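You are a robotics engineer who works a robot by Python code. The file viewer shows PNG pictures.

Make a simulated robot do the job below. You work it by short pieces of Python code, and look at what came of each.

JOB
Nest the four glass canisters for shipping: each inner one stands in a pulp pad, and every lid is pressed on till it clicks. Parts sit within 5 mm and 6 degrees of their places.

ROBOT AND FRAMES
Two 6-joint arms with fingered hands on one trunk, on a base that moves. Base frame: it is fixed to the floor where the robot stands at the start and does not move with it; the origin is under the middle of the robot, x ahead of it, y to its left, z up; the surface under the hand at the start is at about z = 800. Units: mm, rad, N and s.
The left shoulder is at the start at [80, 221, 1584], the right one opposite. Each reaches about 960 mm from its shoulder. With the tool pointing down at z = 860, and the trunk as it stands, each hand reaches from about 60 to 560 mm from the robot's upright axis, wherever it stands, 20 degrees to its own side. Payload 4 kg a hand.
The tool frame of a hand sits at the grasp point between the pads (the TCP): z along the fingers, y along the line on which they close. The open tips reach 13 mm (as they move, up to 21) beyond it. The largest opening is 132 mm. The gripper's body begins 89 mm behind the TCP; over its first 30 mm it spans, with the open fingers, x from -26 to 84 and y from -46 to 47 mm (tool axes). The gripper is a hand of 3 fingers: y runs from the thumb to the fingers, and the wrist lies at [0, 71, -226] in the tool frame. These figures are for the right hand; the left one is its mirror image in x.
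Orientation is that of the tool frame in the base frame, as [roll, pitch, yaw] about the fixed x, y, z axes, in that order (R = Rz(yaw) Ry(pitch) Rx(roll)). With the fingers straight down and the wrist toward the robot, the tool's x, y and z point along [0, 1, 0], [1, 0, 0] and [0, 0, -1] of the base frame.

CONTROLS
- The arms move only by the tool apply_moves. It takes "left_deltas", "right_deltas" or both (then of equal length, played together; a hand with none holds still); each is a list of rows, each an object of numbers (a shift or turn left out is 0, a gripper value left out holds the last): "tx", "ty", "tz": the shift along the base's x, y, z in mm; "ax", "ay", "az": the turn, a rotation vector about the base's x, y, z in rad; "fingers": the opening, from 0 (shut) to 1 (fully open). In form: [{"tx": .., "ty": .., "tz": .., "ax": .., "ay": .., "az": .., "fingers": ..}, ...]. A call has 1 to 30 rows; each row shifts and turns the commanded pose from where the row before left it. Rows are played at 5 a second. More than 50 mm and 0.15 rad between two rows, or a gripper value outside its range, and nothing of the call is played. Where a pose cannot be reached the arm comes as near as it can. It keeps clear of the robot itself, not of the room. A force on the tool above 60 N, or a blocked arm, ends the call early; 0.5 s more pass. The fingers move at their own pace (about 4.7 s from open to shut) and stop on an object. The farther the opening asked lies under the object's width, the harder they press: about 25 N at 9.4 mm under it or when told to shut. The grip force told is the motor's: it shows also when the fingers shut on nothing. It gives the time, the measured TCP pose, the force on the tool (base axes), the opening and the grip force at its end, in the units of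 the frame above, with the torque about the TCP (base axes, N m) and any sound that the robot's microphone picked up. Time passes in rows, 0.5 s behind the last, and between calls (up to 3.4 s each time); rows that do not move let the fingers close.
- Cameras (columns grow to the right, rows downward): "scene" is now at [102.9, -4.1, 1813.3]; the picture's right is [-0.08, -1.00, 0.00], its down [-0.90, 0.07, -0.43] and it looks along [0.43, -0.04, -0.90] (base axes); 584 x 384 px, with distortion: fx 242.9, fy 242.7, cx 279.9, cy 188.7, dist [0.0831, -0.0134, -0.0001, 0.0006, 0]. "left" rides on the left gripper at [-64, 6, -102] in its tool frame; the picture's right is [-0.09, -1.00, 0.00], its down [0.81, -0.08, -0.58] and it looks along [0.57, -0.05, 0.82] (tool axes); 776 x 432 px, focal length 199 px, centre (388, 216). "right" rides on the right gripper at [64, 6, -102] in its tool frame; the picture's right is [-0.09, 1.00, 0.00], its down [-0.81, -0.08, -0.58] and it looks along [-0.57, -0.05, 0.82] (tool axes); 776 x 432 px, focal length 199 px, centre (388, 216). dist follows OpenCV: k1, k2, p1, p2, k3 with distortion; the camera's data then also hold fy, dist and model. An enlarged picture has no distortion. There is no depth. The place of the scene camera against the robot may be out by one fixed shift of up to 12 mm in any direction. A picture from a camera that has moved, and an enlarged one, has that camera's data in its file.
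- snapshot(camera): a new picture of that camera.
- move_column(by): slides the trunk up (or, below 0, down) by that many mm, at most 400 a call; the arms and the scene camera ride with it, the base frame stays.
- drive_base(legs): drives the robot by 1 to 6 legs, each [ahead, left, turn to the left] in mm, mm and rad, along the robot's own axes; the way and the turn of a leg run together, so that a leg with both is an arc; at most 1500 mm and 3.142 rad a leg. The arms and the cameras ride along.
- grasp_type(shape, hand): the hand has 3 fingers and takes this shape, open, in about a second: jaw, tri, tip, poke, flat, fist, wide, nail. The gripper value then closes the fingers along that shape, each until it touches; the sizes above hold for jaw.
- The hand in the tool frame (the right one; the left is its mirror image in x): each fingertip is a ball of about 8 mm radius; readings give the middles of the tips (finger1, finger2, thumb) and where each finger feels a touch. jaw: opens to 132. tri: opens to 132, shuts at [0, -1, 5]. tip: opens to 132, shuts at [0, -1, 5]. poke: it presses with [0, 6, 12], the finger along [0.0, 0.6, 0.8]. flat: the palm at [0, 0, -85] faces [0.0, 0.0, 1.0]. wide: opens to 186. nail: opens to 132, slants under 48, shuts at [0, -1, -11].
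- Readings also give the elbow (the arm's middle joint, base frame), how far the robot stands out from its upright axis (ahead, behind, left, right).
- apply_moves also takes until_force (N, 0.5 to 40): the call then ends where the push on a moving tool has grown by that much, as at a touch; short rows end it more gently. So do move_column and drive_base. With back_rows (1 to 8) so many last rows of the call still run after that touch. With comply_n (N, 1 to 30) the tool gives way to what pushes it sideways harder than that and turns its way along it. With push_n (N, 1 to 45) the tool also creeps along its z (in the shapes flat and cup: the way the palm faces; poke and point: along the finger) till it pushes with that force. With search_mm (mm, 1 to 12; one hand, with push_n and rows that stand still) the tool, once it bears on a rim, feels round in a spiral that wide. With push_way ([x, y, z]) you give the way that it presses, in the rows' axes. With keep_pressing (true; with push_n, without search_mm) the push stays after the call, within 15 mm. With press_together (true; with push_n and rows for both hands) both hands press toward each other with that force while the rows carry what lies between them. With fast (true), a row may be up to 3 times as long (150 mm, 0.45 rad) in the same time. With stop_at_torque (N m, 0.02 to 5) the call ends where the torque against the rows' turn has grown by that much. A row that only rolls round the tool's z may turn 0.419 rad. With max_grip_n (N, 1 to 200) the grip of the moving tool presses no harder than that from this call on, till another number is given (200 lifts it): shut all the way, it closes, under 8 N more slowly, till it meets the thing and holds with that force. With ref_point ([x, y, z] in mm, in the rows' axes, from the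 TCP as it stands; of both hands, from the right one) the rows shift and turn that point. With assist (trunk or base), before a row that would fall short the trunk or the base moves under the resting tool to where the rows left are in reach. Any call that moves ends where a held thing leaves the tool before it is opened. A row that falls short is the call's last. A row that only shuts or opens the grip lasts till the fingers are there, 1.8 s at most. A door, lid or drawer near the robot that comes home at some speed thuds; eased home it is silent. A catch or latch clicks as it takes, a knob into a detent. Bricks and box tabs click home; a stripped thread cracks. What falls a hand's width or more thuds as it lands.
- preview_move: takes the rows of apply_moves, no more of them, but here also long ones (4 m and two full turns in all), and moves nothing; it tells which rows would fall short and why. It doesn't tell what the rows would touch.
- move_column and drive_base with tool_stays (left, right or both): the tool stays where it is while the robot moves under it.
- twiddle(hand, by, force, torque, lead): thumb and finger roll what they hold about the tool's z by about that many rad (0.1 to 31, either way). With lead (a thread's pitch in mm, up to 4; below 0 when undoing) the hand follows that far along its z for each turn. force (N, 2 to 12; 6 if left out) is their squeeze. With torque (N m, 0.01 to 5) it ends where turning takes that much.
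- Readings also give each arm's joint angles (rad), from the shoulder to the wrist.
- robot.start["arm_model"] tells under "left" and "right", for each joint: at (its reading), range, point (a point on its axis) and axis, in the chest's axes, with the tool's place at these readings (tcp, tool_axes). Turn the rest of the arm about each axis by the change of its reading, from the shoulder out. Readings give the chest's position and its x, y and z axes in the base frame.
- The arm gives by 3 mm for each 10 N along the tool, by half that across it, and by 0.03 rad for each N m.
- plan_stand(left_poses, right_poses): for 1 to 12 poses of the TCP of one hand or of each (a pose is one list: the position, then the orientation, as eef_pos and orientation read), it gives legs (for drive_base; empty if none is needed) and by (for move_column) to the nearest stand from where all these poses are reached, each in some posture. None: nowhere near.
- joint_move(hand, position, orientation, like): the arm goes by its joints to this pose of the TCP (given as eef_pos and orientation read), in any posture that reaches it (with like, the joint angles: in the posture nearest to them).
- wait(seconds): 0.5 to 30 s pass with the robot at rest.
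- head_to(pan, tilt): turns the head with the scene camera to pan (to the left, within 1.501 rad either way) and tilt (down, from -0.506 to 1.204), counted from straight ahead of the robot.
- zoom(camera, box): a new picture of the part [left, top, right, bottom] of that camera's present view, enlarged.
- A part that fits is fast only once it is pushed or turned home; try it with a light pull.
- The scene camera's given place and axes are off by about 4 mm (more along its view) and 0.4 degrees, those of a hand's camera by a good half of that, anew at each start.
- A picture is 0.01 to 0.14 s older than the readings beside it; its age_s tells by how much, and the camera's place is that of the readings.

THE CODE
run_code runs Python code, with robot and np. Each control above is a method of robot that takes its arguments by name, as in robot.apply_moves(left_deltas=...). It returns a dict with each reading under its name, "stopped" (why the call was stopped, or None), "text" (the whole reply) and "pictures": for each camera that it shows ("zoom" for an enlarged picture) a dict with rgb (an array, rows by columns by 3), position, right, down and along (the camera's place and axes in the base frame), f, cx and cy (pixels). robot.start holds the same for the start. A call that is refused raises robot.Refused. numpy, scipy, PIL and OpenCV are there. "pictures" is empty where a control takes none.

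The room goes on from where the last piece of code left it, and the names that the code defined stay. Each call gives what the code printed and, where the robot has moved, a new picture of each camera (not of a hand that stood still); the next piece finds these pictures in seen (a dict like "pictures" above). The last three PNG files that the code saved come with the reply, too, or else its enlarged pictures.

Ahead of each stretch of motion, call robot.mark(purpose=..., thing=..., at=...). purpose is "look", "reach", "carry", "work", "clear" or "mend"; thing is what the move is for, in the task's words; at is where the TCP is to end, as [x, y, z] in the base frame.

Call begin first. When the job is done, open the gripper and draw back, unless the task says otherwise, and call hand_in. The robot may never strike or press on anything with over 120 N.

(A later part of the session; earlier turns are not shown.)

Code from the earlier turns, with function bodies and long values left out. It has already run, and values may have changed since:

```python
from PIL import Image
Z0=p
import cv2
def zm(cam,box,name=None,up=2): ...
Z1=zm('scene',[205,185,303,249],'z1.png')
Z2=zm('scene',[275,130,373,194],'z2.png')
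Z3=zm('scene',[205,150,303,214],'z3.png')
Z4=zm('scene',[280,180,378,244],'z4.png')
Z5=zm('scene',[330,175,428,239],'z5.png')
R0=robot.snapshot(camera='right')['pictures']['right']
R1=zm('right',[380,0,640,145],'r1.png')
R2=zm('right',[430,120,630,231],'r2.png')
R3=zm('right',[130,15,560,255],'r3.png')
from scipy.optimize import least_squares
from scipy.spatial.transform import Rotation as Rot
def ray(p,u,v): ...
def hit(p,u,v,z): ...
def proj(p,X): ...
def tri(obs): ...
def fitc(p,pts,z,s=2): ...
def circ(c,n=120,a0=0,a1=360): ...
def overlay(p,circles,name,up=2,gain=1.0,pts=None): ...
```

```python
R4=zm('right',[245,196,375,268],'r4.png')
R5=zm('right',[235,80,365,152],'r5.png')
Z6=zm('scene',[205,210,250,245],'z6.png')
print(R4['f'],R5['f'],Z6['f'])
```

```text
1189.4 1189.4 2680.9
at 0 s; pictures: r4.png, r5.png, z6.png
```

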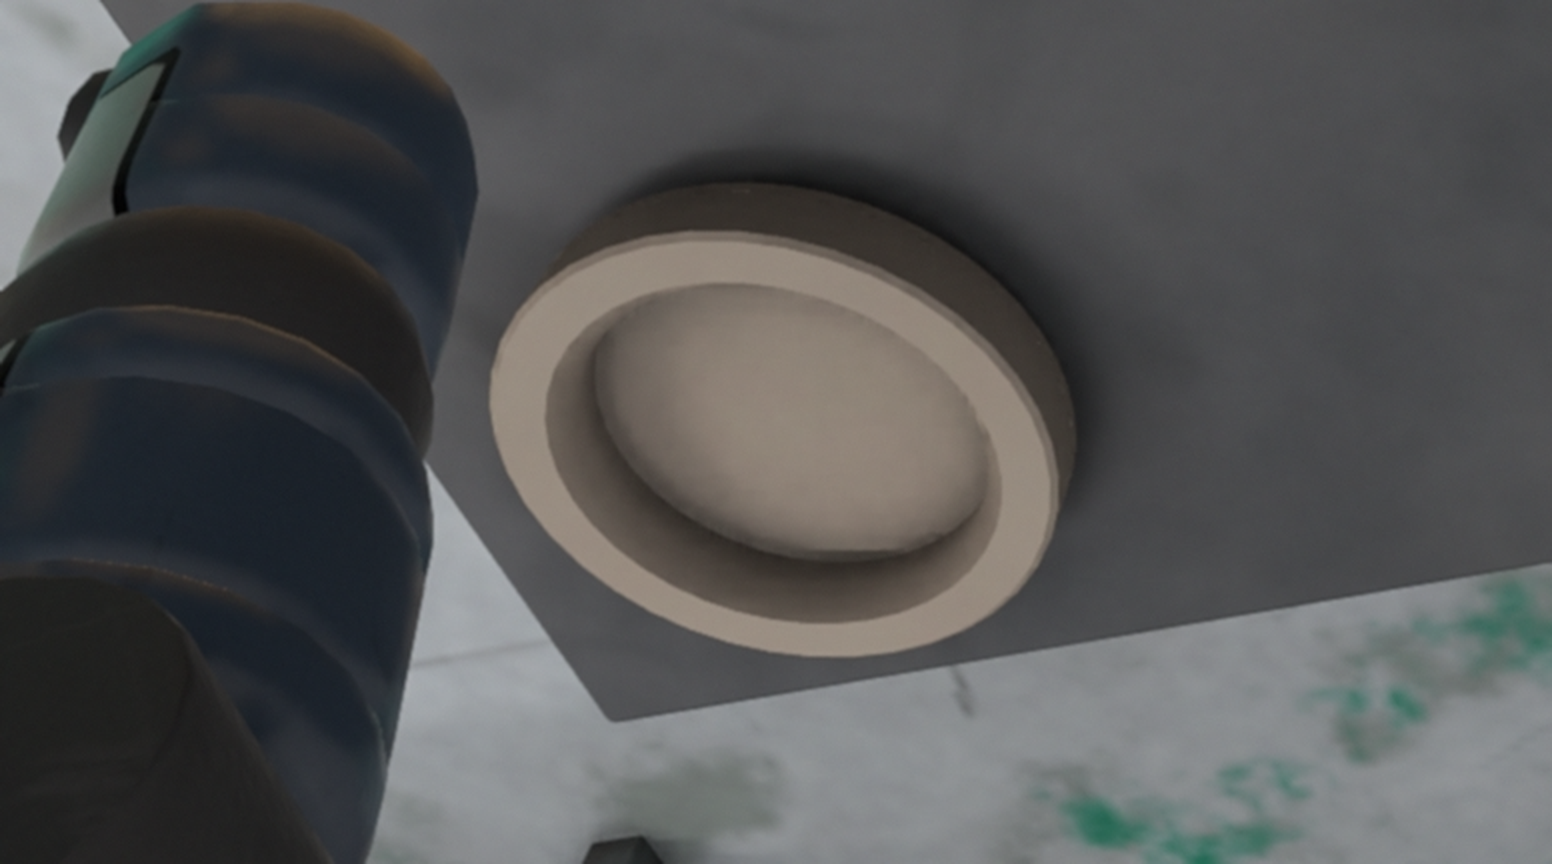

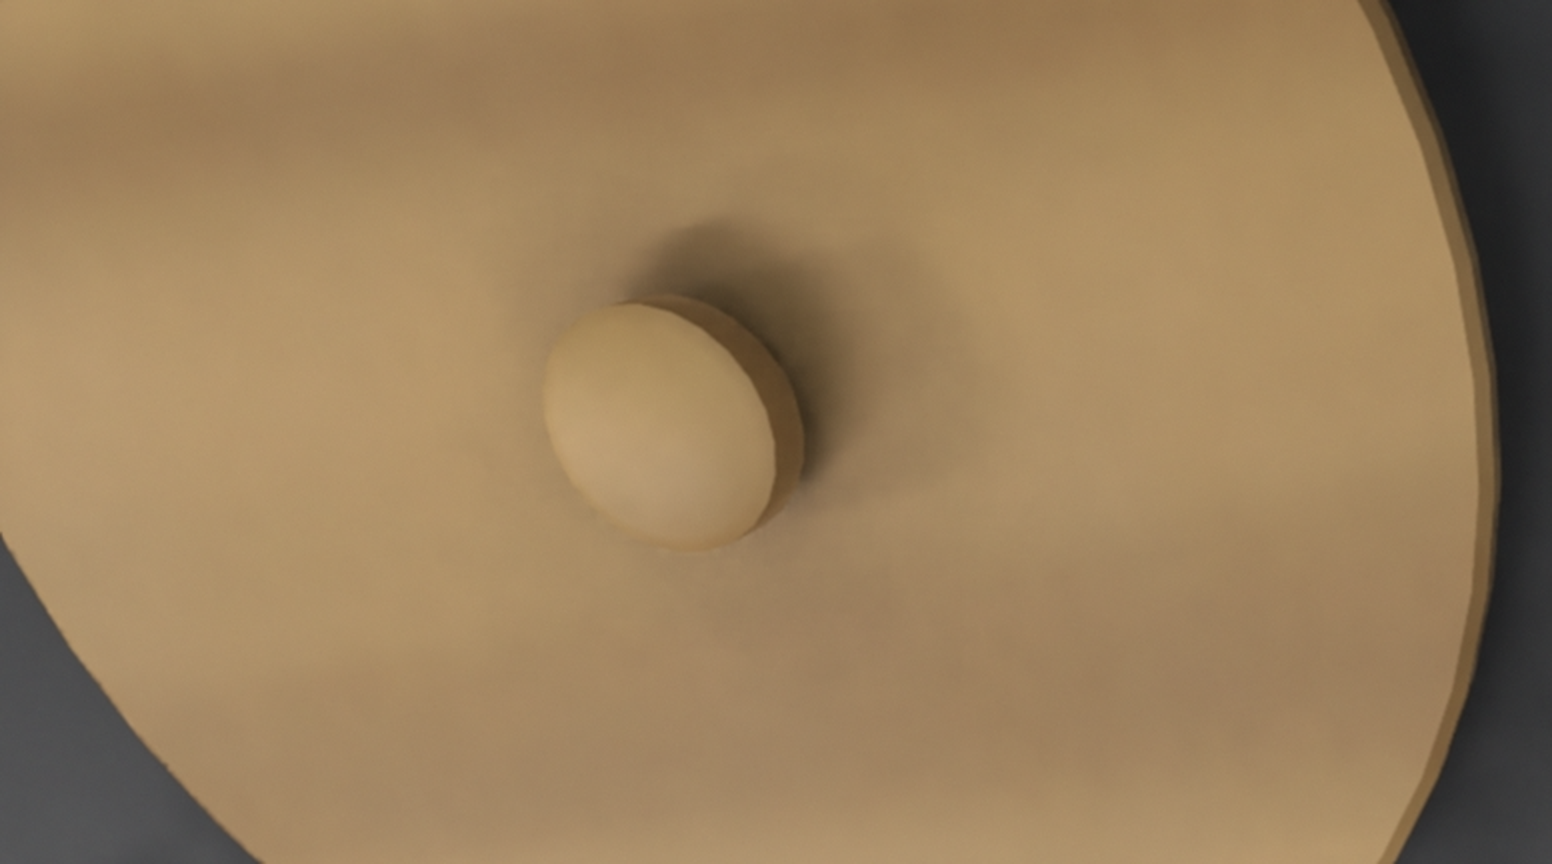

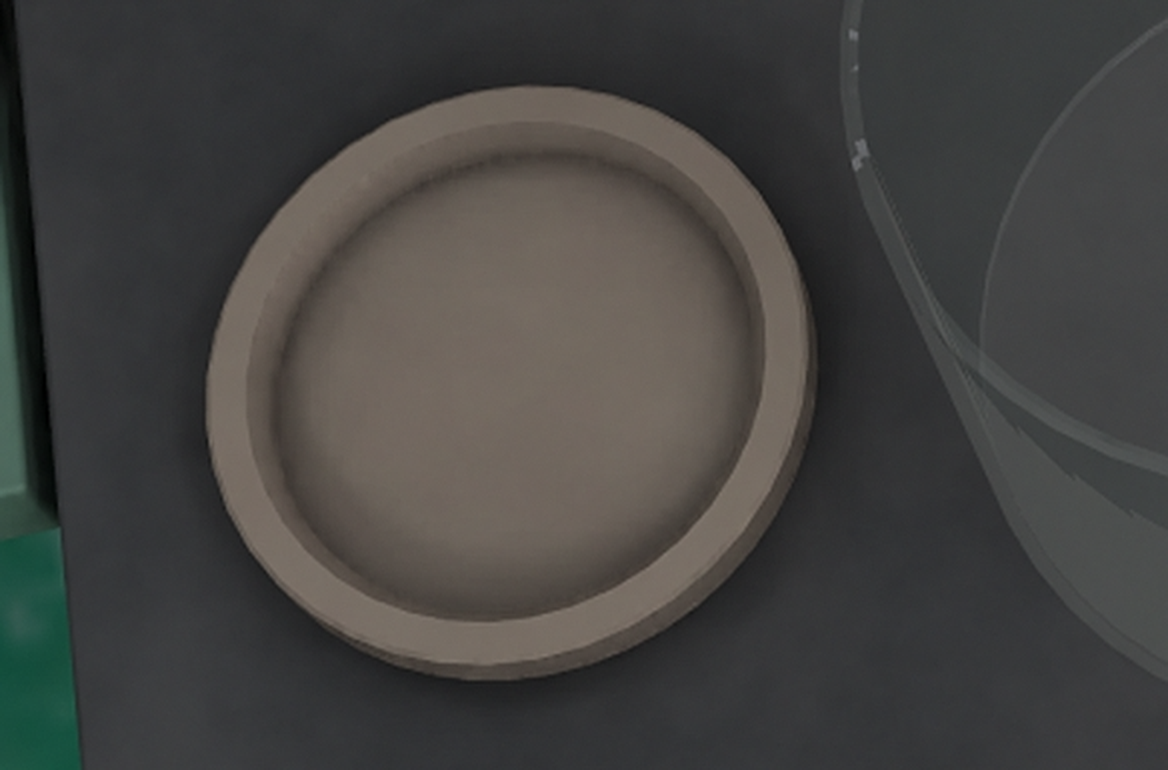

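```python
padS_out=[(489,400),(515,325),(600,258),(720,236),(850,265),(960,335),(1035,430),(1050,500),(1020,583),(940,640),(840,658),(720,640),(600,577),(520,492)]
padS_in=[(545,410),(580,332),(650,294),(730,283),(850,311),(950,381),(1001,485),(975,560),(900,611),(820,623),(720,606),(620,548),(563,477)]
padS_floor=[(594,380),(612,440),(660,495),(740,542),(840,561),(920,548),(975,510)]
padS_bot=[(600,220),(670,190),(750,182),(850,197),(950,245),(1030,320),(1070,395),(1077,440)]
for z in (810,815,820,825):
    print(z,'out',fitc(R4,padS_out,z),'in',fitc(R4,padS_in,z))
for z in (795,800,805,810):
    print(z,'floor',fitc(R4,padS_floor,z),'bot',fitc(R4,padS_bot,z))
knobtop=[(543,395),(570,328),(635,303),(700,330),(752,383),(776,455),(750,530),(690,552),(610,520),(560,457)]
knoblow=[(680,294),(740,322),(790,385),(804,440),(795,490)]
lidAtop=[(1358,0),(1415,130),(1455,260),(1477,450),(1470,600),(1435,740),(1380,860),(0,537),(100,698),(255,858)]
for z in (810,815,820,825,830,835):
    print(z,'knob',fitc(R5,knobtop,z),fitc(R5,knoblow,z),'lid',fitc(R5,lidAtop,z), 'scene knob',fitc(Z4,[(596,283),(625,254),(655,283),(625,312)],z))
```

```text
810 out [ 4.523e+02 -4.598e+02  8.360e+01  4.000e-01] in [ 4.524e+02 -4.599e+02  6.800e+01  2.000e-01]
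815 out [ 4.553e+02 -4.558e+02  8.210e+01  4.000e-01] in [ 4.553e+02 -4.558e+02  6.680e+01  2.000e-01]
820 out [ 4.582e+02 -4.517e+02  8.060e+01  4.000e-01] in [ 4.583e+02 -4.518e+02  6.550e+01  2.000e-01]
825 out [ 4.612e+02 -4.477e+02  7.910e+01  4.000e-01] in [ 4.612e+02 -4.478e+02  6.430e+01  2.000e-01]
795 floor [ 4.506e+02 -4.624e+02  6.360e+01  1.000e-01] bot [ 4.518e+02 -4.608e+02  8.540e+01  2.000e-01]
800 floor [ 4.534e+02 -4.586e+02  6.250e+01  1.000e-01] bot [ 4.546e+02 -4.570e+02  8.400e+01  2.000e-01]
805 floor [ 4.563e+02 -4.547e+02  6.140e+01  1.000e-01] bot [ 4.574e+02 -4.532e+02  8.250e+01  2.000e-01]
810 floor [ 4.591e+02 -4.508e+02  6.040e+01  1.000e-01] bot [ 4.602e+02 -4.493e+02  8.110e+01  2.000e-01]
810 knob [ 4.900e+02 -2.658e+02  2.370e+01  1.000e-01] [ 493.7 -264.8   23.2    0. ] lid [ 4.955e+02 -2.641e+02  1.626e+02  2.000e-01] scene knob [ 4.915e+02 -2.689e+02  2.250e+01  3.000e-01]
815 knob [ 4.922e+02 -2.653e+02  2.320e+01  1.000e-01] [ 495.9 -264.3   22.8    0. ] lid [ 4.977e+02 -2.636e+02  1.597e+02  2.000e-01] scene knob [ 4.896e+02 -2.676e+02  2.240e+01  3.000e-01]
820 knob [ 4.945e+02 -2.647e+02  2.280e+01  1.000e-01] [ 498.1 -263.7   22.3    0. ] lid [ 4.999e+02 -2.631e+02  1.567e+02  2.000e-01] scene knob [ 4.876e+02 -2.663e+02  2.230e+01  3.000e-01]
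825 knob [ 4.968e+02 -2.642e+02  2.240e+01  1.000e-01] [ 500.3 -263.2   21.9    0. ] lid [ 5.021e+02 -2.626e+02  1.538e+02  2.000e-01] scene knob [ 4.857e+02 -2.650e+02  2.220e+01  3.000e-01]
830 knob [ 4.991e+02 -2.637e+02  2.200e+01  1.000e-01] [ 502.5 -262.7   21.5    0. ] lid [ 5.042e+02 -2.621e+02  1.509e+02  2.000e-01] scene knob [ 4.838e+02 -2.637e+02  2.210e+01  3.000e-01]
835 knob [ 5.013e+02 -2.631e+02  2.160e+01  1.000e-01] [ 504.7 -262.2   21.1    0. ] lid [ 5.064e+02 -2.616e+02  1.480e+02  2.000e-01] scene knob [ 4.818e+02 -2.623e+02  2.190e+01  3.000e-01]
at 0 s; pictures: none, as the robot has not moved
```

```python
AM=robot.start['arm_model']
def fk(hand,q,allpts=False):
    m=AM[hand]; R=np.eye(3); t=np.zeros(3); pts=[]
    for i in range(7):
        a=np.array(m['axis'][i]); p=np.array(m['point'][i]); pts.append(R@p+t)
        if np.linalg.norm(a)<.5: continue
        Ri=Rot.from_rotvec(a/np.linalg.norm(a)*(q[i]-m['at'][i])).as_matrix()
        t=t+R@(p-Ri@p); R=R@Ri
    P=R@np.array(m['tcp'])+t; T=R@np.array(m['tool_axes']).T
    return (P,T,pts) if allpts else (P,T)
def Rdown(yaw): return Rot.from_euler('xyz',[np.pi,0,yaw]).as_matrix()
IDX=[0,1,3,4,5,6]
def ik(hand,P,T,chest,q0=None):
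    m=AM[hand]; lo=np.array([m['range'][i][0] for i in IDX]); hi=np.array([m['range'][i][1] for i in IDX])
    q0=np.array(m['at'] if q0 is None else q0,float)
    def f(x):
        q=np.zeros(7);q[IDX]=x;p,t=fk(hand,q)
        return np.r_[p+chest-P,300*Rot.from_matrix(t@T.T).as_rotvec()]
    r=least_squares(f,np.clip(q0[IDX],lo+1e-3,hi-1e-3),bounds=(lo,hi),max_nfev=40)
    q=np.zeros(7);q[IDX]=r.x
    return q,np.linalg.norm(r.fun),np.min(np.minimum(r.x-lo,hi-r.x))
print('wall',hit(Z3,0,161/2,800),hit(Z2,0,245/2,800),hit(Z2,740/2,111/2,800),hit(R1,1360/2,0,800),hit(R2,1010/2,395/2,800))
print('front',hit(Z0,46,366,800),hit(Z5,774/2,564/2,800),hit(R4,612/2,722/2,800))
POS=dict(A=(432,41,1000),B=(693,-185,950),C=(768,-365,900),Cdeep=(768,-365,830),D=(514,-101,860),pS=(456,-453,820),pM=(434,208,820),pL=(645,15,820),lA=(499,-263,830),lB=(607,213,830),lC=(411,-112,830),lD=(725,169,830))
import time
t0=time.time()
for chest in (np.array([6.3,.6,1584-330.]),np.array([106.3,.6,1584-230.])):
  print(chest)
  for hand in ('right',):
    for k,P in POS.items():
        s=''
        for sgn in (-1,1):
            q=None;ss=[]
            for d in range(0,181,30):
                q,e,mg=ik(hand,np.array(P,float),Rdown(np.pi/2+sgn*np.radians(d)),chest,q)
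                ss.append('%4d:%s'%(sgn*d,('%.2f'%mg) if e<1 else ' -- '))
            s+=' '.join(ss[::-1] if sgn<0 else ss[1:])
        print(hand,k.ljust(5),s)
print(time.time()-t0)
```

```text
wall [753.51812651 304.52347608 800.        ] [800.95015323 -38.15816594 800.        ] [ 843.5595938  -356.87045504  800.        ] [ 843.43216328 -194.01573529  800.        ] [ 868.55814901 -378.44064433  800.        ]
front [283.43062936 275.04321618 800.        ] [ 389.33158822 -519.43908778  800.        ] [ 399.51852752 -522.84344363  800.        ]
[6.300e+00 6.000e-01 1.254e+03]
right A     -180: --  -150: --  -120: --   -90: --   -60: --   -30: --     0: --   30: --    60: --    90: --   120: --   150: --   180: -- 
right B     -180: --  -150: --  -120: --   -90: --   -60: --   -30: --     0: --   30: --    60: --    90: --   120: --   150: --   180: -- 
right C     -180: --  -150: --  -120: --   -90: --   -60: --   -30: --     0: --   30: --    60: --    90: --   120: --   150: --   180: -- 
right Cdeep -180: --  -150: --  -120: --   -90: --   -60: --   -30: --     0: --   30: --    60: --    90:0.01  120: --   150: --   180: -- 
right D     -180: --  -150: --  -120: --   -90: --   -60: --   -30: --     0: --   30: --    60: --    90: --   120: --   150: --   180: -- 
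right pS    -180: --  -150: --  -120: --   -90: --   -60: --   -30: --     0: --   30: --    60: --    90: --   120: --   150: --   180: -- 
right pM    -180: --  -150: --  -120:0.03  -90:0.50  -60:0.26  -30: --     0: --   30: --    60: --    90: --   120: --   150: --   180: -- 
right pL    -180: --  -150: --  -120: --   -90: --   -60: --   -30: --     0: --   30: --    60: --    90: --   120: --   150: --   180: -- 
right lA    -180: --  -150: --  -120: --   -90: --   -60: --   -30: --     0: --   30: --    60: --    90: --   120: --   150: --   180: -- 
right lB    -180: --  -150: --  -120: --   -90: --   -60: --   -30: --     0: --   30: --    60: --    90: --   120: --   150: --   180: -- 
right lC    -180: --  -150: --  -120: --   -90: --   -60: --   -30: --     0: --   30: --    60: --    90: --   120: --   150: --   180: -- 
right lD    -180: --  -150: --  -120:0.05  -90: --   -60: --   -30: --     0: --   30: --    60: --    90: --   120: --   150: --   180:0.18
[1.063e+02 6.000e-01 1.354e+03]
right A     -180: --  -150: --  -120: --   -90: --   -60: --   -30: --     0: --   30: --    60: --    90: --   120: --   150: --   180: -- 
right B     -180: --  -150: --  -120: --   -90: --   -60: --   -30: --     0: --   30: --    60: --    90: --   120: --   150: --   180: -- 
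right C     -180: --  -150: --  -120: --   -90: --   -60: --   -30: --     0: --   30: --    60: --    90: --   120: --   150: --   180: -- 
right Cdeep -180: --  -150: --  -120: --   -90: --   -60:0.06  -30: --     0: --   30:0.18   60: --    90: --   120: --   150: --   180: -- 
right D     -180: --  -150: --  -120: --   -90: --   -60: --   -30: --     0: --   30: --    60: --    90: --   120: --   150: --   180: -- 
right pS    -180:0.51 -150:0.29 -120: --   -90: --   -60: --   -30: --     0: --   30: --    60:0.19   90:0.51  120:0.29  150: --   180: -- 
right pM    -180: --  -150: --  -120: --   -90:0.48  -60:0.48  -30:0.19    0: --   30: --    60: --    90: --   120: --   150: --   180: -- 
right pL    -180: --  -150: --  -120:0.53  -90:0.48  -60:0.19  -30: --     0: --   30: --    60: --    90: --   120: --   150: --   180: -- 
right lA    -180: --  -150: --  -120: --   -90: --   -60: --   -30: --     0: --   30: --    60: --    90: --   120: --   150: --   180: -- 
right lB    -180: --  -150: --  -120: --   -90: --   -60: --   -30: --     0: --   30: --    60: --    90: --   120: --   150: --   180: -- 
right lC    -180: --  -150: --  -120: --   -90: --   -60: --   -30: --     0: --   30: --    60: --    90: --   120: --   150: --   180: -- 
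right lD    -180: --  -150: --  -120: --   -90: --   -60: --   -30: --     0: --   30: --    60: --    90: --   120: --   150: --   180: -- 
6.666656970977783
at 0 s; pictures: none, as the robot has not moved
```

```python
def Rv(a,t): a=np.array(a,float); return Rot.from_rotvec(a/np.linalg.norm(a)*t).as_matrix()
ZERO={}
for h in ('left','right'):
    m=AM[h]; R=np.eye(3); ax=[]
    for i in range(7):
        a=np.array(m['axis'][i]); ax.append(R@a)
        if np.linalg.norm(a)>.5: R=R@Rv(a,-m['at'][i])
    P,T,pts=fk(h,np.zeros(7),True)
    ZERO[h]=(P,T,pts,ax)
    print(h,np.round(P,1),np.round(T,3),np.round(pts,1),np.round(ax,3),sep='\n')
```

```text
left
[ 168.8  220.3 -934.4]
[[ 0.     0.764  0.645]
 [ 1.    -0.001  0.001]
 [ 0.001  0.645 -0.764]]
[[ 7.470e+01  2.195e+02  1.042e+02]
 [ 7.500e+01  2.196e+02  5.000e-01]
 [ 7.540e+01  2.197e+02 -1.120e+02]
 [ 1.142e+02  2.199e+02 -3.743e+02]
 [ 7.660e+01  2.200e+02 -4.839e+02]
 [ 7.730e+01  2.201e+02 -7.165e+02]
 [ 7.750e+01  2.202e+02 -7.864e+02]]
[[-0.003 -0.001  1.   ]
 [-0.    -1.    -0.001]
 [ 0.     0.     0.   ]
 [-0.    -1.    -0.001]
 [-0.003 -0.001  1.   ]
 [-0.    -1.    -0.001]
 [-0.003 -0.001  1.   ]]
right
[ 168.8 -221.4 -934.8]
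[[ 0.     0.764  0.645]
 [ 1.    -0.     0.   ]
 [ 0.001  0.645 -0.764]]
[[ 7.470e+01 -2.221e+02  1.038e+02]
 [ 7.500e+01 -2.221e+02  2.000e-01]
 [ 7.540e+01 -2.220e+02 -1.122e+02]
 [ 1.141e+02 -2.218e+02 -3.747e+02]
 [ 7.650e+01 -2.216e+02 -4.842e+02]
 [ 7.730e+01 -2.215e+02 -7.168e+02]
 [ 7.750e+01 -2.214e+02 -7.868e+02]]
[[ 0.003  0.001 -1.   ]
 [-0.    -1.    -0.001]
 [ 0.     0.     0.   ]
 [-0.    -1.    -0.001]
 [ 0.003  0.001 -1.   ]
 [-0.    -1.    -0.001]
 [ 0.003  0.001 -1.   ]]
at 0 s; pictures: none, as the robot has not moved
```

```python
c40,s40=np.cos(np.radians(40)),np.sin(np.radians(40))
T0=np.array([[0,c40,s40],[1,0,0],[0,s40,-c40]]); WR=np.array([0,70.5,-225.5])
LO=np.array([r[0] for r in AM['right']['range']]);HI=np.array([r[1] for r in AM['right']['range']])
def Rz(t): c,s=np.cos(t),np.sin(t); return np.array([[c,-s,0],[s,c,0],[0,0,1]])
def Ry(t): c,s=np.cos(t),np.sin(t); return np.array([[c,0,s],[0,1,0],[-s,0,c]])
L1=np.hypot(38,375);L2=np.hypot(38,342);o1=np.arctan2(38,375);o2=np.arctan2(38,342)
def wrap(a): return (a+np.pi)%(2*np.pi)-np.pi
def ik(hand,P,T,chest,head=0.):
    s=1 if hand=='left' else -1
    P=Rz(-head)@(np.array(P,float)-chest);T=Rz(-head)@T
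    W=P+T@WR-np.array([75,s*221,0]); yaw=np.arctan2(W[1],W[0]); r=np.hypot(W[0],W[1]); d=np.hypot(r,W[2])
    if d>L1+L2: return None,-(d-L1-L2)/100
    b=np.arccos((d*d-L1*L1-L2*L2)/(2*L1*L2)); a=np.arctan2(r,-W[2])-np.arctan2(L2*np.sin(b),L1+L2*np.cos(b))
    q2=a-o1;q4=b+o1+o2
    M=(Rz(yaw)@Ry(-q2-q4)).T@T@T0.T
    be=np.arccos(np.clip(M[2,2],-1,1)); al=np.arctan2(M[1,2],M[0,2]); ga=np.arctan2(M[2,1],-M[2,0])
    q=np.array([s*yaw,q2,0,q4,s*al,-be,s*ga])
    return q,np.min(np.minimum(q-LO,HI-q)[IDX])
print(ik('right',[611.3,-299.6,986.4],Rdown(1.572),np.array([6.3,.6,1583.8-2])))
def table(chest,hands=('right','left')):
  print('chest',chest,'  turn:',list(range(-180,181,30)))
  for hand in hands:
    for k,P in POS.items():
        ss=[]
        for d in range(-180,181,30):
            q,mg=ik(hand,P,Rdown(np.pi/2+np.radians(d)),np.array(chest,float))
            ss.append(('%.1f/%+.1f'%(mg,q[6])) if mg>0.02 else '   --   ')
        print(hand[0],k.ljust(5),' '.join(ss))
table([6.3,.6,1584-280.]);table([126,-30,1584-150.])
```

```text
(array([ 0.13099434,  0.75212425,  0.        ,  0.56683667, -0.09379773,
       -2.01107976, -0.1415859 ]), np.float64(-0.003949755533414923))
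chest [6.3, 0.6, 1304.0]   turn: [-180, -150, -120, -90, -60, -30, 0, 30, 60, 90, 120, 150, 180]
r A     0.1/-2.7    --    0.1/+2.9    --       --       --       --       --       --       --       --       --    0.1/-2.7
r B        --    0.3/+2.7 0.3/+2.3 0.1/+1.8    --       --       --       --       --       --    0.3/-2.2 0.4/-2.6    --   
r C     0.1/+2.9 0.7/+2.3 0.5/+1.8    --       --       --       --       --       --    0.5/-1.7 0.7/-2.2 0.2/-2.8 0.1/+2.9
r Cdeep 0.1/+2.9 0.7/+2.2    --       --       --       --       --       --       --       --    0.6/-2.1 0.3/-2.7 0.1/+2.9
r D     0.1/-2.9 0.1/+2.9 0.4/+2.4 0.1/+2.0    --       --       --       --       --       --    0.1/-2.0 0.4/-2.4 0.1/-2.9
r pS    0.4/+2.6 0.3/+2.1    --       --       --       --       --       --    0.0/-1.7 0.3/-2.2 0.4/-2.6    --    0.4/+2.6
r pM    0.5/-2.2 0.3/-2.7 0.0/+3.0 0.6/+2.4 0.4/+1.9 0.1/+1.5    --       --       --       --       --    0.3/-1.8 0.5/-2.2
r pL    0.3/-2.7    --    0.6/+2.4 0.5/+1.9 0.2/+1.4 0.0/+0.9    --       --       --    0.1/-1.2 0.3/-1.7 0.6/-2.1 0.3/-2.7
r lA       --    0.5/+2.5 0.2/+2.1    --       --       --       --       --       --    0.1/-1.8 0.3/-2.2 0.3/-2.7    --   
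r lB    0.7/-2.3 0.1/-2.9 0.3/+2.7 0.8/+2.1 0.4/+1.5    --       --       --       --       --       --    0.6/-1.8 0.7/-2.3
r lC    0.2/-2.8 0.1/+2.9 0.3/+2.4 0.1/+2.0    --       --       --       --       --       --    0.1/-1.9 0.4/-2.3 0.2/-2.8
r lD       --       --       --       --       --       --       --       --       --       --       --       --       --   
l A     0.0/-2.8    --       --       --       --       --       --       --       --       --       --       --    0.0/-2.8
l B     0.5/-2.5 0.4/-1.9    --       --       --       --       --       --       --    0.5/+2.0 0.4/+2.6    --    0.5/-2.5
l C        --       --       --       --       --       --       --       --       --       --       --       --       --   
l Cdeep    --       --       --       --       --       --       --       --       --       --       --       --       --   
l D     0.5/-2.5 0.3/-2.1    --       --       --       --       --       --    0.1/+1.8 0.4/+2.2 0.3/+2.7    --    0.5/-2.5
l pS       --       --       --       --       --       --       --       --       --       --       --       --       --   
l pM       --    0.4/-2.5 0.3/-2.1    --       --       --       --       --       --       --    0.3/+2.1 0.4/+2.6    --   
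l pL    0.3/-2.7 0.6/-2.2 0.3/-1.7 0.1/-1.3    --       --       --       --    0.2/+1.4 0.4/+1.9 0.6/+2.4 0.1/+2.9 0.3/-2.7
l lA    0.7/-2.2 0.4/-1.7 0.2/-1.2    --       --       --       --    0.3/+1.3 0.5/+1.8 0.7/+2.3 0.1/+2.9 0.3/-2.7 0.7/-2.2
l lB       --    0.4/-2.6 0.4/-2.1 0.1/-1.7    --       --       --       --       --    0.1/+1.7 0.4/+2.1 0.4/+2.6    --   
l lC    0.5/-2.4 0.2/-1.9    --       --       --       --       --       --    0.2/+1.9 0.5/+2.4 0.1/+2.9 0.1/-2.9 0.5/-2.4
l lD       --    0.6/-2.4 0.5/-1.9 0.3/-1.4    --       --       --       --       --    0.4/+1.6 0.6/+2.1 0.4/+2.6    --   
chest [126, -30, 1434.0]   turn: [-180, -150, -120, -90, -60, -30, 0, 30, 60, 90, 120, 150, 180]
r A     0.2/-2.3 0.2/-2.8    --    0.3/+2.5 0.1/+2.1    --       --       --       --       --       --       --    0.2/-2.3
r B        --    0.3/+2.7 0.4/+2.2 0.2/+1.8    --       --       --       --       --       --    0.3/-2.0 0.5/-2.5    --   
r C     0.1/+2.9 0.7/+2.3 0.5/+1.8 0.2/+1.3 0.0/+0.8    --       --       --    0.2/-1.2 0.4/-1.7 0.7/-2.2 0.3/-2.7 0.1/+2.9
r Cdeep 0.2/+2.8 0.8/+2.2 0.7/+1.7 0.4/+1.2    --       --       --       --    0.4/-1.1 0.6/-1.5 0.9/-2.0 0.3/-2.7 0.2/+2.8
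r D     0.5/-2.5    --    0.6/+2.4 0.4/+1.9 0.1/+1.5    --       --       --       --       --    0.2/-1.6 0.5/-2.0 0.5/-2.5
r pS    0.6/+2.2 0.5/+1.7 0.2/+1.3    --       --       --       --    0.0/-1.2 0.3/-1.6 0.7/-2.0 0.4/-2.6 0.1/+2.9 0.6/+2.2
r pM    0.6/-1.8 0.6/-2.4    --    0.5/+2.5 0.7/+1.9 0.4/+1.5 0.2/+1.0 0.0/+0.6    --       --    0.1/-0.9 0.4/-1.4 0.6/-1.8
r pL    0.6/-2.4    --    0.6/+2.4 0.7/+1.9 0.4/+1.4 0.2/+1.0 0.0/+0.5    --    0.0/-0.5 0.2/-1.0 0.4/-1.4 0.7/-1.9 0.6/-2.4
r lA       --    0.6/+2.3 0.5/+1.8 0.2/+1.4    --       --       --       --       --    0.2/-1.5 0.6/-1.9 0.5/-2.4    --   
r lB    0.8/-2.0 0.4/-2.6 0.2/+2.8 0.9/+2.1 0.6/+1.6    --       --       --       --       --       --    0.4/-1.4 0.8/-2.0
r lC    0.5/-2.2    --    0.5/+2.4 0.5/+1.8 0.2/+1.5    --       --       --       --       --    0.2/-1.4 0.5/-1.7 0.5/-2.2
r lD       --    0.1/-2.9 0.4/+2.5    --       --       --       --       --       --       --       --       --       --   
l A     0.1/-2.5 0.1/-2.1    --       --       --       --       --       --       --    0.1/+2.2 0.1/+2.6    --    0.1/-2.5
l B     0.6/-2.4 0.5/-1.9 0.2/-1.4 0.1/-0.9    --       --       --    0.1/+1.2 0.4/+1.7 0.6/+2.1 0.3/+2.7    --    0.6/-2.4
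l C        --       --       --       --       --       --       --       --       --       --       --       --       --   
l Cdeep    --       --       --       --       --       --       --       --       --       --       --       --       --   
l D     0.7/-2.2 0.4/-1.8 0.1/-1.4    --       --       --       --    0.0/+1.3 0.3/+1.7 0.7/+2.2 0.2/+2.8 0.2/-2.8 0.7/-2.2
l pS       --       --       --       --       --       --       --       --       --       --       --       --       --   
l pM       --    0.5/-2.4 0.5/-1.8 0.3/-1.4    --       --       --       --       --    0.2/+1.3 0.5/+1.7 0.5/+2.2    --   
l pL    0.4/-2.6 0.7/-2.0 0.4/-1.6 0.1/-1.1    --       --       --    0.0/+0.9 0.3/+1.3 0.6/+1.8 0.7/+2.3 0.1/+2.9 0.4/-2.6
l lA    0.7/-1.9 0.4/-1.5 0.2/-1.0 0.1/-0.5 0.2/-0.0 0.1/+0.4 0.2/+0.9 0.4/+1.4 0.7/+1.8 0.6/+2.4    --    0.5/-2.5 0.7/-1.9
l lB       --    0.5/-2.5 0.6/-2.0 0.3/-1.5    --       --       --       --       --    0.2/+1.5 0.6/+1.9 0.6/+2.4    --   
l lC    0.6/-2.0 0.3/-1.6    --       --       --       --       --    0.2/+1.4 0.5/+1.8 0.7/+2.3    --    0.5/-2.5 0.6/-2.0
l lD       --    0.6/-2.4 0.7/-1.9 0.4/-1.4 0.1/-1.0    --       --       --    0.2/+1.0 0.4/+1.5 0.7/+1.9 0.5/+2.5    --
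at 0 s; pictures: none, as the robot has not moved
```

```python
KEY={'right':[('pS',(456,-453),(820,880)),('C',(768,-365),(825,960)),('D',(514,-101),(855,920)),('lC',(411,-112),(830,900)),('B',(693,-185),(915,1045)),('lA',(499,-263),(830,900)),('A',(432,41),(985,1030))],
'left':[('lD',(725,169),(830,880)),('D',(514,-101),(855,920)),('pM',(434,208),(820,900)),('B',(693,-185),(830,990)),('lB',(607,213),(830,900)),('pL',(645,15),(820,900)),('A',(432,41),(850,1130))]}
def best(hand,xy,zs,chest,head,turns):
    b=(-9,None)
    for d in turns:
        T=Rdown(np.pi/2+np.radians(d));mg=9
        for z in zs:
            q,m=ik(hand,(*xy,z),T,chest,head)
            if q is not None: m=min(m,(q[3]-0.3))
            mg=min(mg,m)
        if mg>b[0]: b=(mg,d)
    return b
res=[]
for bx in (0,80,150):
  for by in (0,-60,-120):
    for dz in (0,-50,-100,-150,-200,-250):
        chest=np.array([6.3+bx,.6+by,1584.+dz])
        s='';w=9
        for hand,turns in (('right',range(-170,-59,10)),('left',range(60,171,10))):
            for k,xy,zs in KEY[hand]:
                mg,d=best(hand,xy,zs,chest,0,turns); w=min(w,mg)
                if mg<0.2: s+=' %s%s:%.2f@%d'%(hand[0],k,mg,d)
        print(bx,by,dz,'%.2f'%w,s)
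```

```text
0 0 0 -1.28  rC:-1.10@-170 llD:-0.60@170 lB:-1.28@150 lpL:-0.34@160
0 0 -50 -0.98  rC:-0.79@-170 llD:-0.28@170 lB:-0.98@150 lpL:-0.01@150
0 0 -100 -0.69  rC:-0.49@-170 llD:0.04@160 lB:-0.69@150 lA:0.17@130
0 0 -150 -0.43  rC:-0.22@-170 lB:-0.43@150 lA:0.05@170
0 0 -200 -0.20  rC:0.06@-170 lB:-0.20@150 lA:-0.09@160
0 0 -250 -0.24  rA:0.10@-120 lB:-0.01@160 lA:-0.24@150
0 -60 0 -1.03  rC:-1.01@-170 llD:-0.60@170 lB:-1.03@150 lpL:-0.22@170
0 -60 -50 -0.72  rC:-0.69@-170 llD:-0.27@170 lB:-0.72@150
0 -60 -100 -0.43  rC:-0.39@-170 llD:0.13@170 lB:-0.43@150 lA:0.16@130
0 -60 -150 -0.16  rC:-0.12@-170 lB:-0.16@150 lA:0.03@140
0 -60 -200 -0.12  lB:0.13@170 lA:-0.12@170
0 -60 -250 -0.29  rA:0.14@-110 lA:-0.29@160
0 -120 0 -0.96  rC:-0.96@-170 rB:0.12@-150 llD:-0.63@170 lB:-0.83@150 lpL:-0.14@170
0 -120 -50 -0.64  rC:-0.64@-170 llD:-0.31@170 lB:-0.51@150
0 -120 -100 -0.34  rC:-0.34@-170 llD:-0.04@160 lB:-0.21@150 lA:0.14@140
0 -120 -150 -0.07  rC:-0.07@-170 lB:0.15@140 lA:0.02@150
0 -120 -200 -0.15  lA:-0.15@170
0 -120 -250 -0.32  lA:-0.32@150
80 0 0 -0.78  rC:-0.52@-170 llD:-0.04@170 lB:-0.78@140
80 0 -50 -0.46  rC:-0.19@-170 lB:-0.46@140 lA:0.17@100
80 0 -100 -0.15  lB:-0.15@140 lA:0.07@110
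80 0 -150 -0.02  lA:-0.02@170
80 0 -200 -0.19  rA:0.18@-160 lA:-0.19@150
80 0 -250 -0.37  rlC:0.12@-100 rB:0.19@-150 rA:0.04@-120 lpM:0.13@120 lA:-0.37@100
80 -60 0 -0.52  rC:-0.42@-170 llD:-0.03@170 lB:-0.52@150
80 -60 -50 -0.19  rC:-0.08@-170 lB:-0.19@150 lA:0.10@100
80 -60 -100 0.02  lA:0.02@110
80 -60 -150 -0.09  lA:-0.09@120
80 -60 -200 -0.24  lA:-0.24@160
80 -60 -250 -0.41  rlC:0.18@-90 rB:0.20@-140 rA:0.09@-150 lpM:0.14@130 lA:-0.41@100
80 -120 0 -0.37  rC:-0.37@-170 llD:-0.07@170 lB:-0.30@150 lA:0.18@110
80 -120 -50 -0.03  rC:-0.03@-170 lB:0.10@140 lA:0.08@110
80 -120 -100 -0.03  lA:-0.03@120
80 -120 -150 -0.12  lA:-0.12@130
80 -120 -200 -0.27  lA:-0.27@170
80 -120 -250 -0.43  rA:0.14@-150 lpM:0.16@150 lA:-0.43@100
150 0 0 -0.38  rC:-0.05@-170 lB:-0.38@140 lA:0.16@80
150 0 -50 -0.05  lB:-0.05@130 lA:0.06@80
150 0 -100 -0.05  lA:-0.05@90
150 0 -150 -0.14  rA:0.18@-80 lA:-0.14@100
150 0 -200 -0.28  rlC:0.14@-80 rA:0.08@-90 lpM:0.12@110 lA:-0.28@140
150 0 -250 -0.43  rD:0.14@-110 rlC:0.02@-80 rB:0.09@-150 rlA:0.13@-130 rA:-0.01@-110 lpM:0.00@110 lA:-0.43@70
150 -60 0 -0.11  rC:0.15@-170 lB:-0.11@140 lA:0.09@90
150 -60 -50 -0.02  lA:-0.02@90
150 -60 -100 -0.10  lA:-0.10@90
150 -60 -150 -0.20  lA:-0.20@100
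150 -60 -200 -0.34  rlC:0.19@-70 rA:0.18@-150 lpM:0.12@130 lA:-0.34@150
150 -60 -250 -0.43  rpS:0.19@-160 rlC:0.07@-80 rB:0.09@-140 rlA:0.11@-120 rA:0.04@-140 lpM:0.00@130 lA:-0.43@70
150 -120 0 0.05  lA:0.05@100
150 -120 -50 -0.06  lA:-0.06@100
150 -120 -100 -0.15  lA:-0.15@100
150 -120 -150 -0.25  lA:-0.25@110
150 -120 -200 -0.38  lpM:0.17@140 lA:-0.38@140
150 -120 -250 -0.42  rpS:0.12@-150 rlC:0.16@-70 rB:0.12@-140 rlA:0.13@-110 rA:0.10@-140 lpM:0.05@140 lA:-0.42@80
at 0 s; pictures: none, as the robot has not moved
```

```python
from scipy.interpolate import CubicSpline
ST=dict(robot.start)
def upd(r,show=True,hands=('left','right')):
    ST.update({k:v for k,v in r.items() if k!='pictures'})
    if show:
        skip=('joint','elbow','chest axes','head pan','stands out','trunk travel')
        other=[h for h in('left','right') if h not in hands]
        print('\n'.join(l for l in r['text'].split('\n') if not any(s in l.split(':')[0] for s in skip) and not any(l.startswith(o+'_') for o in other)))
    return r
def pose(h): return np.array(ST[h+'_eef_pos'],float),Rot.from_euler('xyz',ST[h+'_orientation']).as_matrix()
def Rturn(d): return Rdown(np.pi/2+np.radians(d))
def rounded(pts,rad=40):
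    pts=[np.array(p,float) for p in pts]; out=[pts[0]]
    for i in range(1,len(pts)-1):
        a,b,c=pts[i-1:i+2]; la,lc=np.linalg.norm(a-b),np.linalg.norm(c-b)
        r=min(rad,la*(.5 if i>1 else .8),lc*(.5 if i<len(pts)-2 else .8))
        p0=b+(a-b)/la*r;p2=b+(c-b)/lc*r
        for t in np.linspace(0,1,12): out.append((1-t)**2*p0+2*t*(1-t)*b+t*t*p2)
    out.append(pts[-1]); return np.array(out)
def prof(n,ramp=3):
    v=np.array([min(1,(i+.6)/ramp,(n-i-.4)/ramp) for i in range(n)]); return np.cumsum(v)/v.sum()
def plan(h,wps,T1=None,fing=None,step=40,rad=40,n=None,fing_from=0,rot=(0,1),start=None):
    P0,R0_=start or pose(h); C=rounded([P0]+list(wps),rad); s=np.r_[0,np.cumsum(np.linalg.norm(np.diff(C,axis=0),axis=1))]
    rv=np.zeros(3) if T1 is None else Rot.from_matrix(T1@R0_.T).as_rotvec()
    def mk(n):
        u=np.r_[0,prof(n)]; X=np.stack([np.interp(u*s[-1],s,C[:,k]) for k in range(3)],1)
        w=np.clip((u-rot[0])/(rot[1]-rot[0]),0,1); return X,w
    if n is None:
        n=2
        while True:
            X,w=mk(n)
            if np.linalg.norm(np.diff(X,axis=0),axis=1).max()<=step and np.diff(w).max()*np.linalg.norm(rv)<=.145: break
            n+=1
    X,w=mk(n); rows=[]
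    for i in range(n):
        d=X[i+1]-X[i]; a=rv*(w[i+1]-w[i])
        row=dict(tx=float(d[0]),ty=float(d[1]),tz=float(d[2]),ax=float(a[0]),ay=float(a[1]),az=float(a[2]))
        if fing is not None and i>=fing_from: row['fingers']=float(fing/132)
        rows.append(row)
    return rows
def trace(h,rows,chest=None,start=None,pr=True):
    P,R=start or pose(h); P=P.copy(); chest=np.array(ST['chest position']) if chest is None else chest; out=[]
    for r in rows:
        P=P+[r.get('tx',0),r.get('ty',0),r.get('tz',0)];R=Rot.from_rotvec([r.get('ax',0),r.get('ay',0),r.get('az',0)]).as_matrix()@R
        q,m=ik(h,P,R,chest,ST['robot x, y, heading'][2]); out.append((P,R,q,m))
    if pr: print(len(rows),'rows, margins',np.round([o[3] for o in out],2))
    return out
rows=plan('right',[(376,-393,986)],Rturn(-135),fing=16)
o=trace('right',rows);print(np.round(o[-1][2],2))
print(robot.preview_move(right_deltas=rows)['text'])
ch=np.array([86.3,-59.4,1484])
for k,xy,zs in KEY['right']:
    print(k,[ (d,round(min(ik('right',(*xy,z),Rturn(d),ch)[1] for z in zs),2)) for d in (-150,-135,-120,-105,-90)])
for k,xy,zs in KEY['left']:
    print(k,[ (d,round(min(ik('left',(*xy,z),Rturn(d),ch)[1] for z in zs),2)) for d in (150,135,120,105,90)])
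Z7=zm('scene',[0,130,215,290],'z7.png')
```

```text
20 rows, margins [-0.01 -0.05 -0.1  -0.13 -0.15 -0.16 -0.16 -0.15 -0.12 -0.09 -0.05 -0.01
  0.04  0.09  0.15  0.21  0.27  0.32  0.36  0.37]
[ 0.74 -0.14  0.    1.83  0.7  -1.64  1.69]
right hand would fall short: row 2, 3, 4, 5, 6, 7, 8, 9, 10, 11, 12, 13, 14, 15, 16, 17, 18, 19 (row 2: joint 5 at its end (1 is at the shoulder); short by 9.0 mm and 0.07 rad; another posture of the arm reaches the last pose; with assist the robot looks for a place from which the rows are in reach)
right fingertips at the last pose, as now bent (base frame): [[330.0, -454.0, 983.0], [313.0, -437.0, 983.0], [427.0, -340.0, 983.0]]
pS [(-150, np.float64(0.56)), (-135, np.float64(0.39)), (-120, np.float64(0.22)), (-105, np.float64(0.07)), (-90, np.float64(-0.07))]
C [(-150, np.float64(0.57)), (-135, np.float64(0.35)), (-120, np.float64(-0.11)), (-105, np.float64(-0.26)), (-90, np.float64(-0.41))]
D [(-150, np.float64(-0.07)), (-135, np.float64(0.27)), (-120, np.float64(0.57)), (-105, np.float64(0.61)), (-90, np.float64(0.45))]
lC [(-150, np.float64(-0.03)), (-135, np.float64(0.15)), (-120, np.float64(0.49)), (-105, np.float64(0.52)), (-90, np.float64(0.55))]
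B [(-150, np.float64(0.21)), (-135, np.float64(0.46)), (-120, np.float64(0.41)), (-105, np.float64(0.29)), (-90, np.float64(0.15))]
lA [(-150, np.float64(0.51)), (-135, np.float64(0.6)), (-120, np.float64(0.55)), (-105, np.float64(0.38)), (-90, np.float64(0.21))]
A [(-150, np.float64(0.21)), (-135, np.float64(-0.05)), (-120, np.float64(0.04)), (-105, np.float64(0.3)), (-90, np.float64(0.41))]
lD [(150, np.float64(0.6)), (135, np.float64(0.87)), (120, np.float64(0.73)), (105, np.float64(0.58)), (90, np.float64(0.45))]
D [(150, np.float64(0.01)), (135, np.float64(0.05)), (120, np.float64(0.37)), (105, np.float64(0.66)), (90, np.float64(0.58))]
pM [(150, np.float64(0.47)), (135, np.float64(0.5)), (120, np.float64(0.39)), (105, np.float64(0.22)), (90, np.float64(0.06))]
B [(150, np.float64(-0.07)), (135, np.float64(0.12)), (120, np.float64(0.42)), (105, np.float64(-0.03)), (90, np.float64(-0.16))]
lB [(150, np.float64(0.66)), (135, np.float64(0.65)), (120, np.float64(0.49)), (105, np.float64(0.33)), (90, np.float64(0.18))]
pL [(150, np.float64(0.17)), (135, np.float64(0.5)), (120, np.float64(0.77)), (105, np.float64(0.63)), (90, np.float64(0.48))]
A [(150, np.float64(-0.05)), (135, np.float64(-0.04)), (120, np.float64(-0.01)), (105, np.float64(-0.01)), (90, np.float64(-0.13))]
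at 0 s; pictures: scene, z7.png
```

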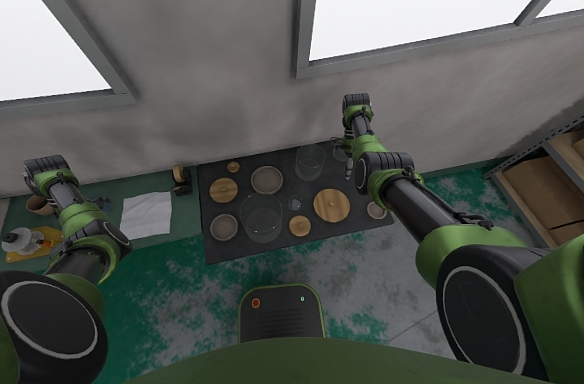

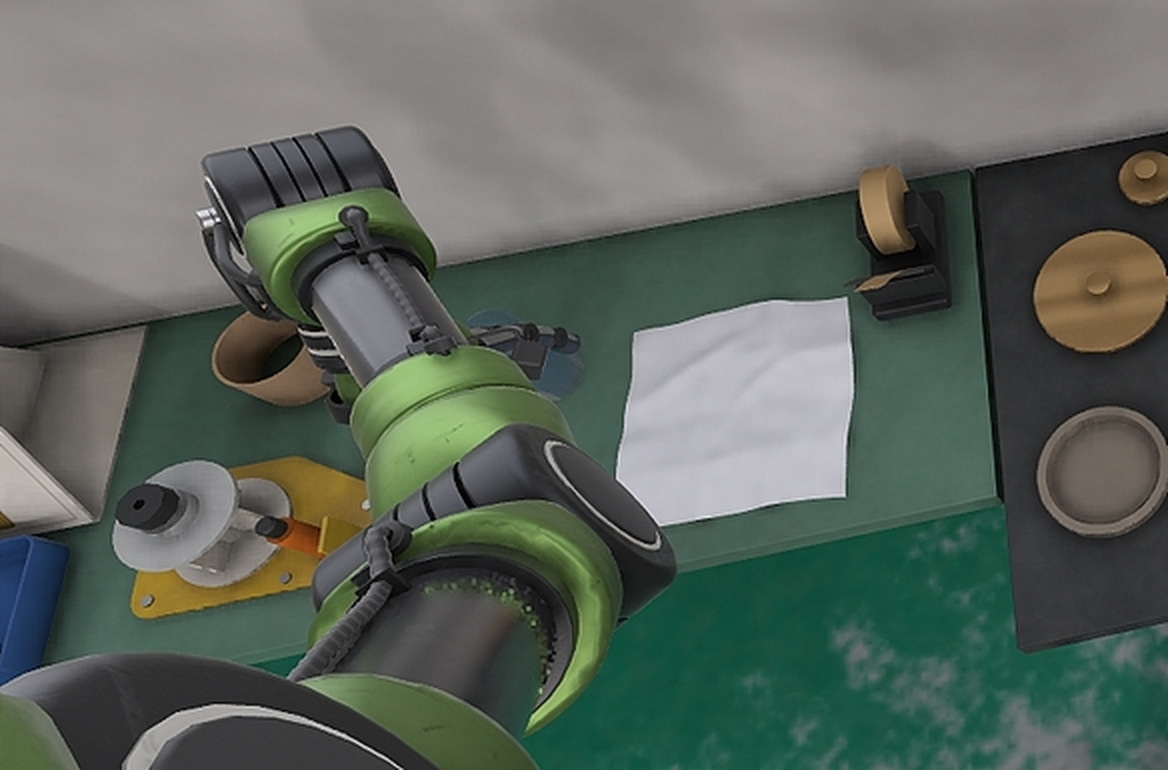

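```python
def fk2(hand,q,chest,head=0.):
    s=1 if hand=='left' else -1
    R1_=Rz(s*q[0])@Ry(-q[1]); E=np.array([75,s*221,0])+R1_@[38,0,-375]; R2_=R1_@Ry(-q[3]); W=E+R2_@[-38,0,-342]
    T=R2_@Rz(s*q[4])@Ry(-q[5])@Rz(s*q[6])@T0
    H=Rz(head); return chest+H@(W-T@WR),H@T,chest+H@E,chest+H@W
def torows(poses,fing=None,fing_from=0):
    rows=[]
    for i,((P0,Ra),(P1,Rb)) in enumerate(zip(poses[:-1],poses[1:])):
        d=P1-P0;a=Rot.from_matrix(Rb@Ra.T).as_rotvec()
        row=dict(tx=float(d[0]),ty=float(d[1]),tz=float(d[2]),ax=float(a[0]),ay=float(a[1]),az=float(a[2]))
        if fing is not None and i>=fing_from: row['fingers']=float(fing/132)
        rows.append(row)
    return rows
def rowmax(rows): return (round(max(np.linalg.norm([r['tx'],r['ty'],r['tz']]) for r in rows),1),round(max(np.linalg.norm([r['ax'],r['ay'],r['az']]) for r in rows),3))
def leaned(h,rows,amp,fing=None,fing_from=0,pw=1.0,start=None):
    P0,R0_=start or pose(h); o=trace(h,rows,pr=False,start=start); n=len(o); poses=[(P0,R0_)]
    s=1 if h=='left' else -1; S=np.array(ST['chest position'])+[75,s*221,0]; u=prof(n)
    for i,(P,R,q,m) in enumerate(o):
        d=(P+R@WR-S);d[2]=0;d/=np.linalg.norm(d); ax=np.cross(d,[0,0,1.])
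        poses.append((P,Rot.from_rotvec(ax*amp*np.sin(np.pi*u[i]**pw)).as_matrix()@R))
    return torows(poses,fing,fing_from)
rows=leaned('right',plan('right',[(376,-393,980)],Rturn(-145),n=23),0.25,fing=16,pw=0.7)
o=trace('right',rows);print(rowmax(rows))
print(robot.preview_move(right_deltas=rows)['text'])
```

```text
23 rows, margins [-0.02 -0.05 -0.07 -0.07 -0.07 -0.05 -0.03 -0.    0.02  0.05  0.09  0.12
  0.16  0.19  0.23  0.27  0.31  0.35  0.39  0.43  0.47  0.49  0.5 ]
(np.float64(12.5), np.float64(0.132))
right hand would fall short: row 2, 3, 4, 5, 6, 7, 8, 9, 10, 11, 12, 13, 14, 15, 16, 17, 18, 19, 20, 21, 23 (row 2: joint 5 at its end (1 is at the shoulder); short by 6.0 mm and 0.07 rad; another posture of the arm reaches the last pose; with assist the robot looks for a place from which the rows are in reach)
right fingertips at the last pose, as now bent (base frame): [[321.0, -445.0, 976.0], [307.0, -425.0, 976.0], [436.0, -350.0, 977.0]]
at 0 s; pictures: scene
```

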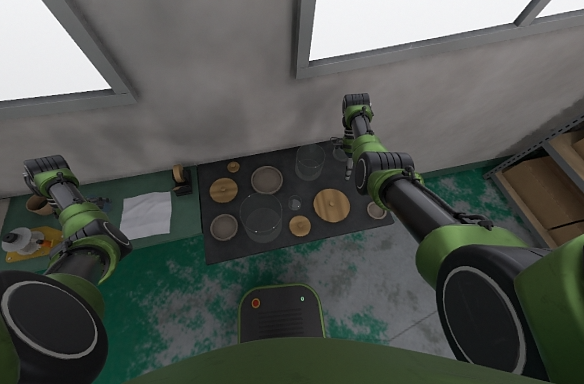

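```python
def jplan(h,P1,T1,n,fing=None,fing_from=0,pw=None):
    P0,R0_=pose(h); ch=np.array(ST['chest position']); hd=ST['robot x, y, heading'][2]
    q0,_=ik(h,P0,R0_,ch,hd); q1,_=ik(h,P1,T1,ch,hd); pw=np.ones(7) if pw is None else np.array(pw)
    poses=[(P0,R0_)]+[fk2(h,q0+(q1-q0)*u**pw,ch,hd)[:2] for u in prof(n)]
    return torows(poses,fing,fing_from),poses
rows,ps=jplan('right',np.array([376,-393,980.]),Rturn(-145),23,fing=16,pw=[1,1,1,1,1,.55,1])
o=trace('right',rows);print(rowmax(rows))
for P,R in ps[::2]: print(np.round(P),np.round(np.degrees(np.arccos(-R[2,2]))),np.round(P+R@WR),np.round(P+R@[0,80,13]),np.round(P+R@[0,-80,13]))
print(robot.preview_move(right_deltas=rows)['text'])
```

```text
23 rows, margins [0.05 0.09 0.13 0.17 0.2  0.22 0.25 0.27 0.29 0.31 0.33 0.35 0.37 0.39
 0.4  0.42 0.43 0.45 0.46 0.48 0.49 0.5  0.5 ]
(np.float64(18.9), np.float64(0.135))
[ 611. -300.  986.] 0.0 [ 683. -299. 1212.] [ 691. -300.  973.] [ 531. -300.  974.]
[ 624. -313.  975.] 5.0 [ 674. -311. 1206.] [ 705. -320.  970.] [ 546. -308.  955.]
[ 626. -344.  960.] 12.0 [ 650. -340. 1195.] [ 703. -369.  964.] [ 553. -323.  930.]
[ 614. -375.  948.] 17.0 [ 619. -368. 1184.] [ 682. -418.  959.] [ 552. -337.  912.]
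[ 593. -401.  941.] 20.0 [ 586. -392. 1177.] [ 647. -460.  956.] [ 544. -350.  901.]
[ 564. -422.  937.] 21.0 [ 549. -411. 1172.] [ 601. -492.  954.] [ 533. -359.  895.]
[ 532. -435.  935.] 21.0 [ 511. -426. 1170.] [ 548. -512.  951.] [ 519. -366.  895.]
[ 496. -440.  937.] 19.0 [ 471. -436. 1172.] [ 493. -520.  949.] [ 503. -368.  900.]
[ 461. -438.  942.] 16.0 [ 430. -442. 1176.] [ 437. -515.  949.] [ 486. -367.  910.]
[ 427. -427.  951.] 11.0 [ 390. -443. 1184.] [ 386. -497.  951.] [ 469. -363.  925.]
[ 397. -411.  965.] 5.0 [ 349. -439. 1195.] [ 341. -468.  958.] [ 453. -355.  946.]
[ 378. -395.  978.] 1.0 [ 322. -434. 1204.] [ 314. -443.  966.] [ 443. -348.  964.]
every row is in reach
right fingertips at the last pose, as now bent (base frame): [[320.0, -445.0, 976.0], [306.0, -426.0, 976.0], [435.0, -350.0, 977.0]]
at 0 s; pictures: scene
```

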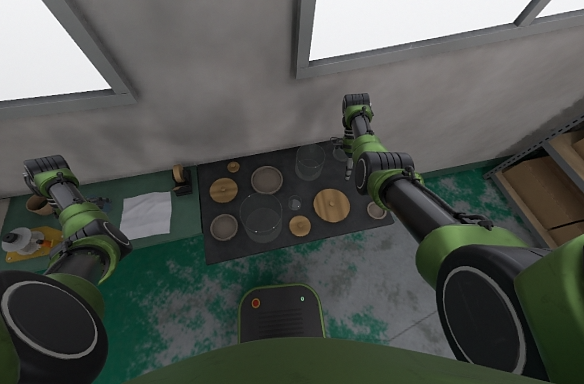

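```python
P0,_=pose('right');P1=np.array([376,-393,980.]);u=np.r_[0,prof(23)]
ps2=[((P0+(P1-P0)*ui)*0.7+0.3*P,R) for ui,(P,R) in zip(u,ps)]
rows2=torows(ps2,16);trace('right',rows2)
t=robot.preview_move(right_deltas=rows2)['text'];print(t)
use=rows2 if t.startswith('every') else rows
robot.mark(purpose='reach',thing='small pulp pad',at=[456,-453,880])
r=upd(robot.apply_moves(right_deltas=use),hands=['right']); print(r['right_joint angles'])
V1=r['pictures']
```

```text
23 rows, margins [-0.01 -0.02 -0.02 -0.    0.02  0.04  0.07  0.1   0.14  0.17  0.21  0.24
  0.28  0.31  0.34  0.37  0.4   0.43  0.45  0.47  0.49  0.5   0.5 ]
right hand would fall short: row 2, 3, 4 (row 2: joint 5 at its end (1 is at the shoulder); short by 6.0 mm and 0.087 rad; another posture of the arm reaches the last pose; with assist the robot looks for a place from which the rows are in reach)
right fingertips at the last pose, as now bent (base frame): [[320.0, -445.0, 976.0], [306.0, -426.0, 976.0], [435.0, -350.0, 977.0]]
time_s: 5.8
right_eef_pos: [374.3, -393.2, 981.0]
right_orientation: [3.134, 0.0, -0.964]
right_contact_force: [-0.2, -0.4, -0.6]
right_torque: [0.02, 0.03, 0.02]
right_width: 17.0
right_grasp_force: 0.1
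right_shape: jaw
right_fingertips: [[12.3, 16.0, 4.6], [-12.1, 16.5, 3.9], [0.2, -16.6, 4.0]]
robot x, y, heading: [-3.3, -1.2, 0.003]
chest position: [3.9, 0.4, 1584.1]
[0.737, -0.175, 0.0, 1.857, 0.674, -1.513, 1.817]
at 6 s; pictures: scene, right
```

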